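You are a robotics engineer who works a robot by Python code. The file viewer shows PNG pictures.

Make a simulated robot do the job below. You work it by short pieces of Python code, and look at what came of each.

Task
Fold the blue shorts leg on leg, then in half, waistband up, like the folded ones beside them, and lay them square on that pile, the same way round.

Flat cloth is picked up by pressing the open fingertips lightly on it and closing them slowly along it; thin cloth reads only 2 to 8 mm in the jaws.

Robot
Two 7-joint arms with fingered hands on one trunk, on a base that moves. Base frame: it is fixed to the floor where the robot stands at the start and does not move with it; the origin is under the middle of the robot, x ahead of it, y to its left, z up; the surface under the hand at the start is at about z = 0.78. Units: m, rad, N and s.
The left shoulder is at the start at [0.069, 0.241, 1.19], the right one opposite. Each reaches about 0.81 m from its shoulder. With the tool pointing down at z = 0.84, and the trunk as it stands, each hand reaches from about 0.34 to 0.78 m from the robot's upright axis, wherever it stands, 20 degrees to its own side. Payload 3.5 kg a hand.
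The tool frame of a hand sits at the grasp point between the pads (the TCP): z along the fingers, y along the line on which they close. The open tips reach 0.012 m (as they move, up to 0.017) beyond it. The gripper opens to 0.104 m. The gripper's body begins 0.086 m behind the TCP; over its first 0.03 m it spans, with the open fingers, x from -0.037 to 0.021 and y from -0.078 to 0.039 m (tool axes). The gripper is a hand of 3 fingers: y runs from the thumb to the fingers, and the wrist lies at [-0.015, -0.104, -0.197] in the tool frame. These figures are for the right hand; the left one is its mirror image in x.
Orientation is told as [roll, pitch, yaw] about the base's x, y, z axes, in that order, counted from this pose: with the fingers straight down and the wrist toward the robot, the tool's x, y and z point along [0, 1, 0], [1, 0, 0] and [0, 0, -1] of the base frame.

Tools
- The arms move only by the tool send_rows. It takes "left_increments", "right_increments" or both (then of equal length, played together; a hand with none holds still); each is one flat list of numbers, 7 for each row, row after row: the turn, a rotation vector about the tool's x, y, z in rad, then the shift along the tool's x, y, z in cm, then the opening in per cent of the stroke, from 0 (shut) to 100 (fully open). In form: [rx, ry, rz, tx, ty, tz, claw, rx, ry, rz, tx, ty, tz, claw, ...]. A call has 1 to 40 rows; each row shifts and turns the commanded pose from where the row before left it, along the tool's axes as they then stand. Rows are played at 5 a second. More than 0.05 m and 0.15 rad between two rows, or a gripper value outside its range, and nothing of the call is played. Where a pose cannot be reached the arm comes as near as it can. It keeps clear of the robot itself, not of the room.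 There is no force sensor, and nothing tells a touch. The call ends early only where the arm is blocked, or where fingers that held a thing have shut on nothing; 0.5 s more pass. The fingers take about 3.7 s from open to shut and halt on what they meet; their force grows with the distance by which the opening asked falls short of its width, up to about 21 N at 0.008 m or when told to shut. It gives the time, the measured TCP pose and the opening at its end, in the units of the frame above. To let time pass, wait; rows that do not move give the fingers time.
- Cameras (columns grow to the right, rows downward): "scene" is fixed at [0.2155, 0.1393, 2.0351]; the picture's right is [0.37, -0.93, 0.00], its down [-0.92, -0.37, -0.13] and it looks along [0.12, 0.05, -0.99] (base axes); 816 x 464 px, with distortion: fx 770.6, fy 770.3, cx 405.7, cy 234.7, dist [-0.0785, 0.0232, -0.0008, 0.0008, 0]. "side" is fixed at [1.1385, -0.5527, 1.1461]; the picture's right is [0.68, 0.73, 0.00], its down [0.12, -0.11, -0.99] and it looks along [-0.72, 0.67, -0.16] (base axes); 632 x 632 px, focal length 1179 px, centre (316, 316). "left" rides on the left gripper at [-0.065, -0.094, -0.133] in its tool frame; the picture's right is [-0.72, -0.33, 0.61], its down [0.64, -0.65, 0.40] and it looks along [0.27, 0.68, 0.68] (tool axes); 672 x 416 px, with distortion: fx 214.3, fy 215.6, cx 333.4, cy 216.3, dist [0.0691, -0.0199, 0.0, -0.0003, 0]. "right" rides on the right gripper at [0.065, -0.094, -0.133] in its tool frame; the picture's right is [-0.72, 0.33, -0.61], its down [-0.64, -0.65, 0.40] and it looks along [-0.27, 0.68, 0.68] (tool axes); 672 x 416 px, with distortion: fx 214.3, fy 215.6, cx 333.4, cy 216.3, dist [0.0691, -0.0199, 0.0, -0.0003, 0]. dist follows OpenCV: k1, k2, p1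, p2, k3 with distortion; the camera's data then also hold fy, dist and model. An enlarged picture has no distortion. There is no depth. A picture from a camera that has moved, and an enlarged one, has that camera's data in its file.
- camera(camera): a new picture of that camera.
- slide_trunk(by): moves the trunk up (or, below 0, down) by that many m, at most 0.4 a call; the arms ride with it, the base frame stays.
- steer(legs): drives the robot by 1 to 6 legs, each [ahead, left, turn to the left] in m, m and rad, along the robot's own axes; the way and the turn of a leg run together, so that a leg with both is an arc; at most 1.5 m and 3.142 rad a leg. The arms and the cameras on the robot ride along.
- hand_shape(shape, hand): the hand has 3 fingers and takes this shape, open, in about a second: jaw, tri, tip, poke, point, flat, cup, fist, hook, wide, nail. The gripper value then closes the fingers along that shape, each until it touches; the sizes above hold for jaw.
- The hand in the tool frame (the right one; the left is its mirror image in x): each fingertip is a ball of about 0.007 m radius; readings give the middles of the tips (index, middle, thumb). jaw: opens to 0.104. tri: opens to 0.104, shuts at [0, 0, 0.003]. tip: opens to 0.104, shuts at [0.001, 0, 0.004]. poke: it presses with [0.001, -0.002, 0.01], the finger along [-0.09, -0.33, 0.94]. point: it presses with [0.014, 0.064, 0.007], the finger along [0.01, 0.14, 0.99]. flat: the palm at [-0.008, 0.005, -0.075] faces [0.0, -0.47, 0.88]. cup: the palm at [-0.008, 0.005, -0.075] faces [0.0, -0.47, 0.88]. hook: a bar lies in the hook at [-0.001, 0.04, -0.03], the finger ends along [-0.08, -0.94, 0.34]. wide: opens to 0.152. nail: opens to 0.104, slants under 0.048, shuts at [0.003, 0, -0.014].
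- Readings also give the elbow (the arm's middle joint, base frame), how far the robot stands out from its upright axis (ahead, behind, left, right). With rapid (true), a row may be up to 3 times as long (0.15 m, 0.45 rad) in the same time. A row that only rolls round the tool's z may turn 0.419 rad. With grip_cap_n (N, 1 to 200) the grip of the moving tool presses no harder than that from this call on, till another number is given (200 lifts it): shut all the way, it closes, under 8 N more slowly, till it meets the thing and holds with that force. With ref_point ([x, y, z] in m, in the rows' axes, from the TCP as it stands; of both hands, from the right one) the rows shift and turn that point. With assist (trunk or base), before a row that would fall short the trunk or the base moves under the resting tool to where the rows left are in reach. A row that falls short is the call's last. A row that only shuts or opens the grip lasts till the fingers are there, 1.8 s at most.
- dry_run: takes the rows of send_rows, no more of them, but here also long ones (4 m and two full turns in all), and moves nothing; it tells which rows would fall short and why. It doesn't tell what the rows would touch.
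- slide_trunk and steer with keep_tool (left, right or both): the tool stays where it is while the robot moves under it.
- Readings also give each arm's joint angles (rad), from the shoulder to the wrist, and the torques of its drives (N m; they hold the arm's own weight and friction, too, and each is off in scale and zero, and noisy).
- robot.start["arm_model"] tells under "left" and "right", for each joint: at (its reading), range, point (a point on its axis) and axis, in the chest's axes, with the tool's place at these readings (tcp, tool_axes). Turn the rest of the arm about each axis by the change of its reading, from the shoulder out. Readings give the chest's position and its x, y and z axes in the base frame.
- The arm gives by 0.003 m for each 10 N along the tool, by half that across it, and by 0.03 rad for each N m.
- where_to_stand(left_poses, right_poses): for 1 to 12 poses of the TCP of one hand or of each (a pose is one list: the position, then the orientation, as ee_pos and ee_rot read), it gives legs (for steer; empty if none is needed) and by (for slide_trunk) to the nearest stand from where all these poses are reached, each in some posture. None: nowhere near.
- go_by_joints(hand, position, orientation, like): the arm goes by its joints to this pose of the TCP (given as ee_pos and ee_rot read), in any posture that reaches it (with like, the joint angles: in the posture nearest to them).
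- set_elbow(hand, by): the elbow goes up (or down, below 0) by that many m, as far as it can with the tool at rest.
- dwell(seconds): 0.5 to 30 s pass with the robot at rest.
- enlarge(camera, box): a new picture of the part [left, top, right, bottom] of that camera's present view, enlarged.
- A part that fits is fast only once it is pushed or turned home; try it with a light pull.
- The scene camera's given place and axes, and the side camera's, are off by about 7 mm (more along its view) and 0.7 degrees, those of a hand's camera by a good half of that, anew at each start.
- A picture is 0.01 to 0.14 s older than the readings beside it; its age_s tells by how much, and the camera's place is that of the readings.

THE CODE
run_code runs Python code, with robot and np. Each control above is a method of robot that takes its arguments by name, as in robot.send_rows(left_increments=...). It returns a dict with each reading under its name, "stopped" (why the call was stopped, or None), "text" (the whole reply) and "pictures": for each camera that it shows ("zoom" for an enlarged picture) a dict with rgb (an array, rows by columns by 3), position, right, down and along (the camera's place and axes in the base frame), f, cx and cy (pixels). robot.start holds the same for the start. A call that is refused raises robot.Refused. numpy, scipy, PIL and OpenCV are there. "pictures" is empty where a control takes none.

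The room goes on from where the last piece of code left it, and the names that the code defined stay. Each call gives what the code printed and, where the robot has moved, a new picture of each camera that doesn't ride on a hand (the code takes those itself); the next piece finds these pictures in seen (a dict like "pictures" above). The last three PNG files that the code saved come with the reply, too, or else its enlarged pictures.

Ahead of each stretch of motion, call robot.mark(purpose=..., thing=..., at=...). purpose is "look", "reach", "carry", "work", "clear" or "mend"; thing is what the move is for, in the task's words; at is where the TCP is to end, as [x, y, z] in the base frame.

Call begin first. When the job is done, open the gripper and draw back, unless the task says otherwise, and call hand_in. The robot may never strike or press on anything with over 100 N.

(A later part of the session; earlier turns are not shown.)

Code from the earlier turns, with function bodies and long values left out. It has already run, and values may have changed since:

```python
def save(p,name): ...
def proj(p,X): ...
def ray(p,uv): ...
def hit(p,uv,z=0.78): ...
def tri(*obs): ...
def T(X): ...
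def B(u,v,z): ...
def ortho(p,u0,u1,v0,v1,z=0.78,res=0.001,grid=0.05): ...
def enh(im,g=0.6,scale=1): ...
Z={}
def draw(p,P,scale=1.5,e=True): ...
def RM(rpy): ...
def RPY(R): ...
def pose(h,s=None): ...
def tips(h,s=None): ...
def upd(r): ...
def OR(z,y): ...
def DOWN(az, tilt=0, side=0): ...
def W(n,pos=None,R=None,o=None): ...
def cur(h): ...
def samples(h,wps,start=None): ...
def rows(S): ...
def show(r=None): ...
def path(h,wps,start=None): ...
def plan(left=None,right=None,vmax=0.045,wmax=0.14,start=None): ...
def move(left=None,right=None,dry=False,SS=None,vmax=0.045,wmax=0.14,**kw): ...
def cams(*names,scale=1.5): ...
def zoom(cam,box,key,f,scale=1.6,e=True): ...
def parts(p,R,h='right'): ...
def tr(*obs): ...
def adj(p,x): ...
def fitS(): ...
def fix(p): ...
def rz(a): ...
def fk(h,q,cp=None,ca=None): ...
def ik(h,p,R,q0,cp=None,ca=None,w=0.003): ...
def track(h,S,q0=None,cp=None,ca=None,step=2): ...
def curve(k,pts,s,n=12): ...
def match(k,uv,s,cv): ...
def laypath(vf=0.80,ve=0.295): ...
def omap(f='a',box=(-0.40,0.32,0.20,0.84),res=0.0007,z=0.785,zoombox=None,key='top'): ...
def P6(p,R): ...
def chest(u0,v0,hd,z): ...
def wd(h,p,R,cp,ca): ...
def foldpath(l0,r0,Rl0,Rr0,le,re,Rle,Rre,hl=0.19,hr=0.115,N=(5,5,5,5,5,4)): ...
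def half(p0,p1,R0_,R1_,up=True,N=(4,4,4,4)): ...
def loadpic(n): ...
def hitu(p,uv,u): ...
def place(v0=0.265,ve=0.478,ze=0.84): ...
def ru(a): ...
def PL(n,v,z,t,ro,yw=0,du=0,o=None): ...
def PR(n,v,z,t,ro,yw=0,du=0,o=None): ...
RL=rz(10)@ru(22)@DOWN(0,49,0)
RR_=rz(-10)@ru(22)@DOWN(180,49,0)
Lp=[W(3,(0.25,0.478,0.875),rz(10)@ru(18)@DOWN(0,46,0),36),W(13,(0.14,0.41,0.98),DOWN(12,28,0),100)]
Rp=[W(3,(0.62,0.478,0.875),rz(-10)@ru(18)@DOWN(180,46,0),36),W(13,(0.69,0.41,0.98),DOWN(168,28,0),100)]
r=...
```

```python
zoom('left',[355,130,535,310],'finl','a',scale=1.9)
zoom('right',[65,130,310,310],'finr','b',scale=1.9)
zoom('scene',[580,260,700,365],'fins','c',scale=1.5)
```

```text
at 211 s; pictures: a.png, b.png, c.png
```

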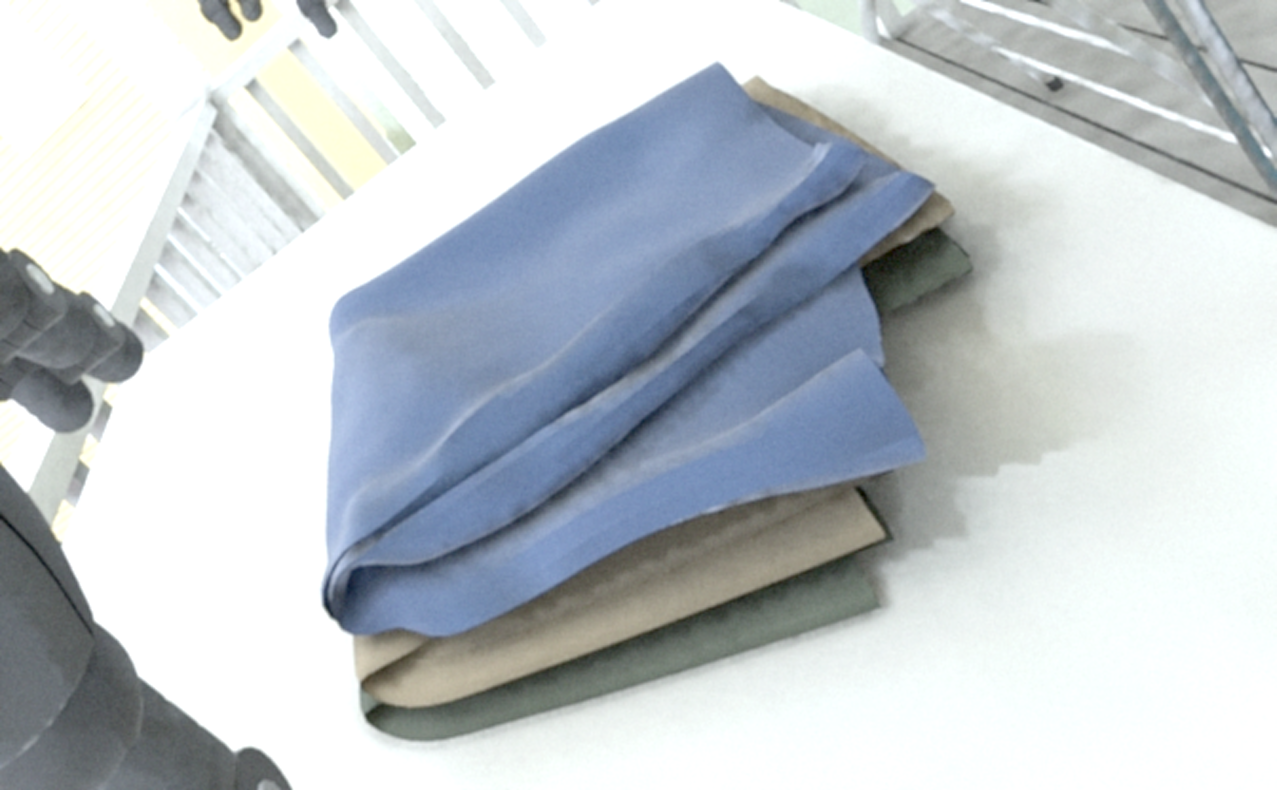

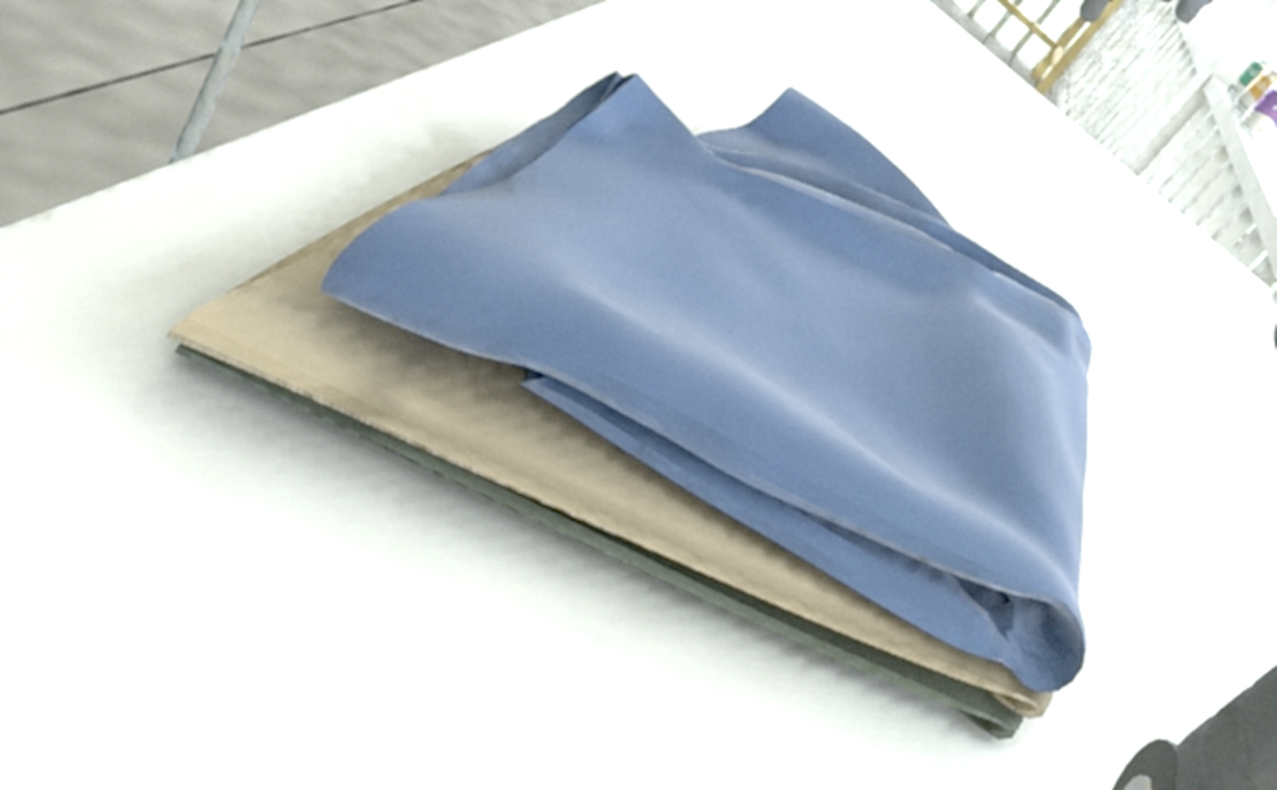

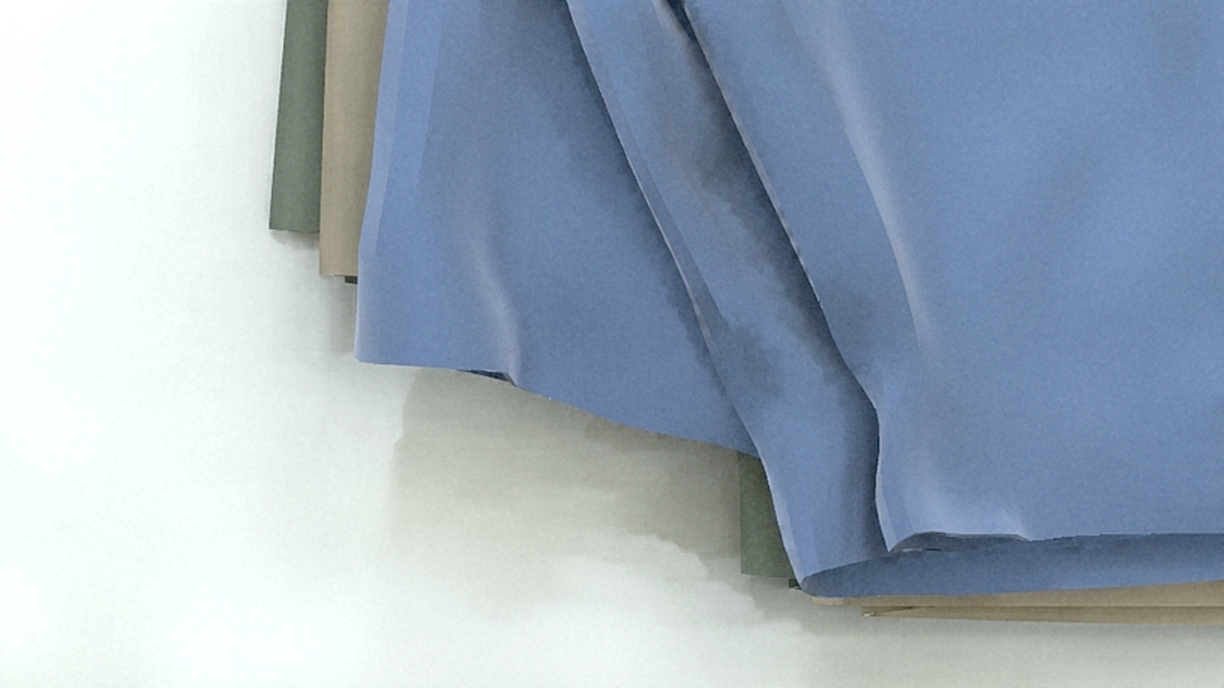

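```python
zoom('left',[440,205,525,262],'finl2','a',scale=1.9)
tr(('finl',(860,350),1.9),('finr',(790,88),1.9),('fins',(508,373),1.5))
tr(('finl',(922,457),1.9),('fins',(357,360),1.5))
tr(('finl',(933,185),1.9),('fins',(803,590),1.5),('finr',(617,72),1.9))
tr(('finl',(862,160),1.9),('fins',(890,550),1.5))
tr(('finl',(718,64),1.9),('finr',(325,290),1.9))
tr(('finl',(755,77),1.9),('finr',(170,335),1.9))
tr(('finl',(888,538),1.9),('fins',(321,274),1.5))
save(enh(Z['lay1l']['rgb'],g=0.55,scale=1.8),'b.png')
```

```text
T [0.284 0.29  0.845] [0.0055 0.0035 0.0037]
T [0.26  0.295 0.817] [0.0028 0.0028]
T [0.358 0.238 0.832] [0.0053 0.0026 0.0038]
T [0.38  0.248 0.836] [0.0017 0.0017]
T [0.555 0.245 0.827] [0.0013 0.0013]
T [0.569 0.23  0.804] [0.0042 0.0042]
T [0.256 0.316 0.799] [0.0014 0.0014]
at 211 s; pictures: a.png, b.png
```

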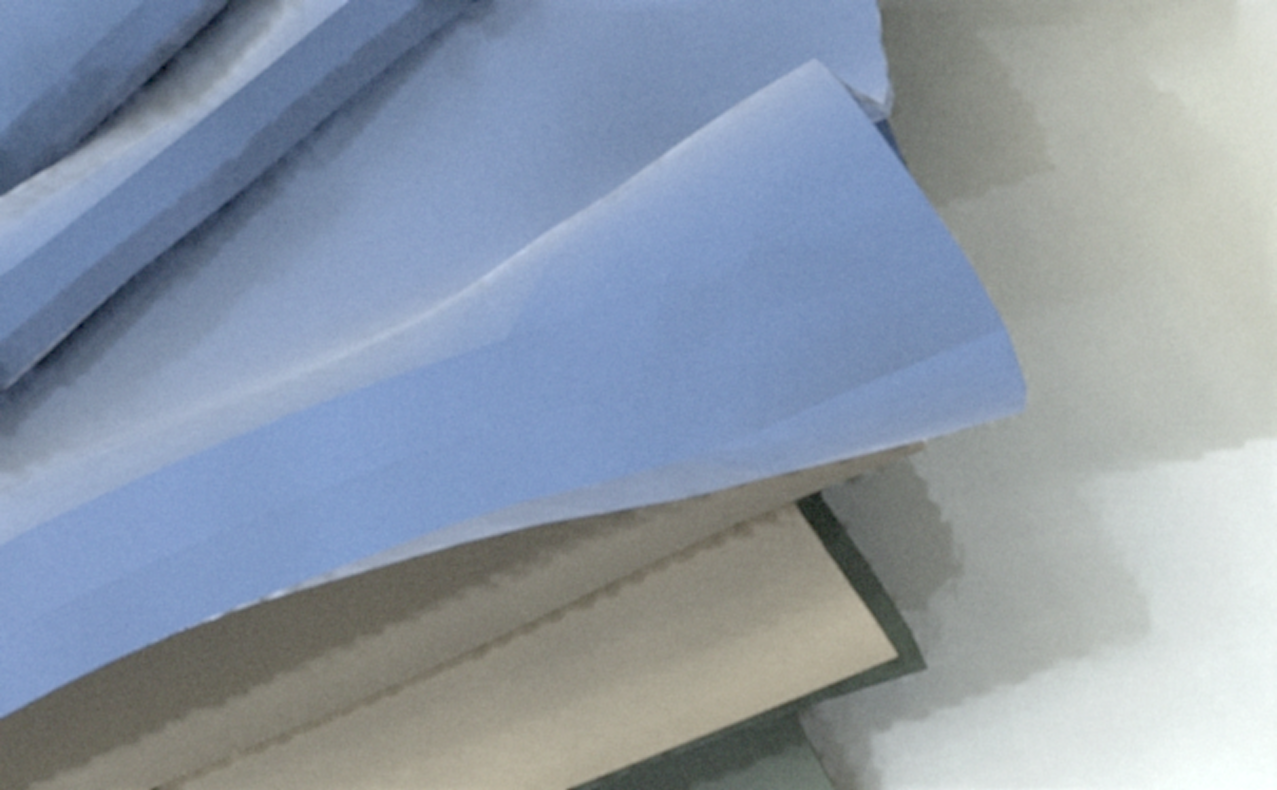

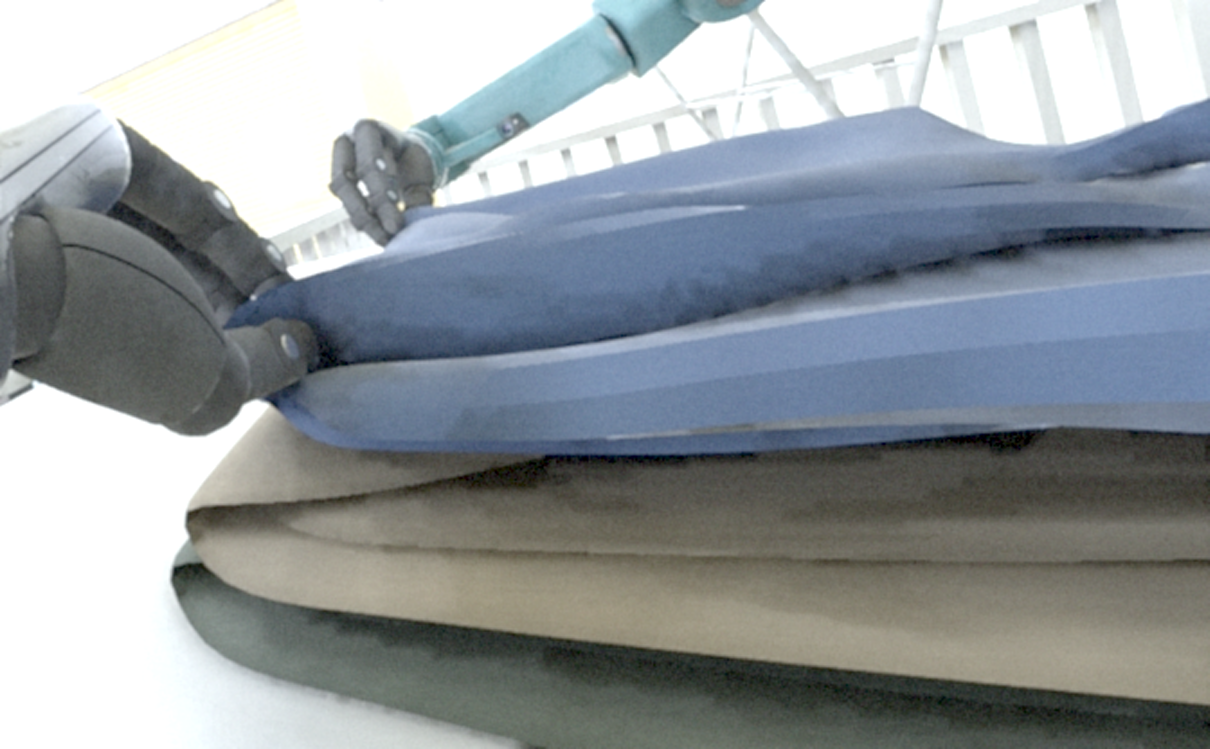

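Request:
hand_in()

```text
Handed in.
```

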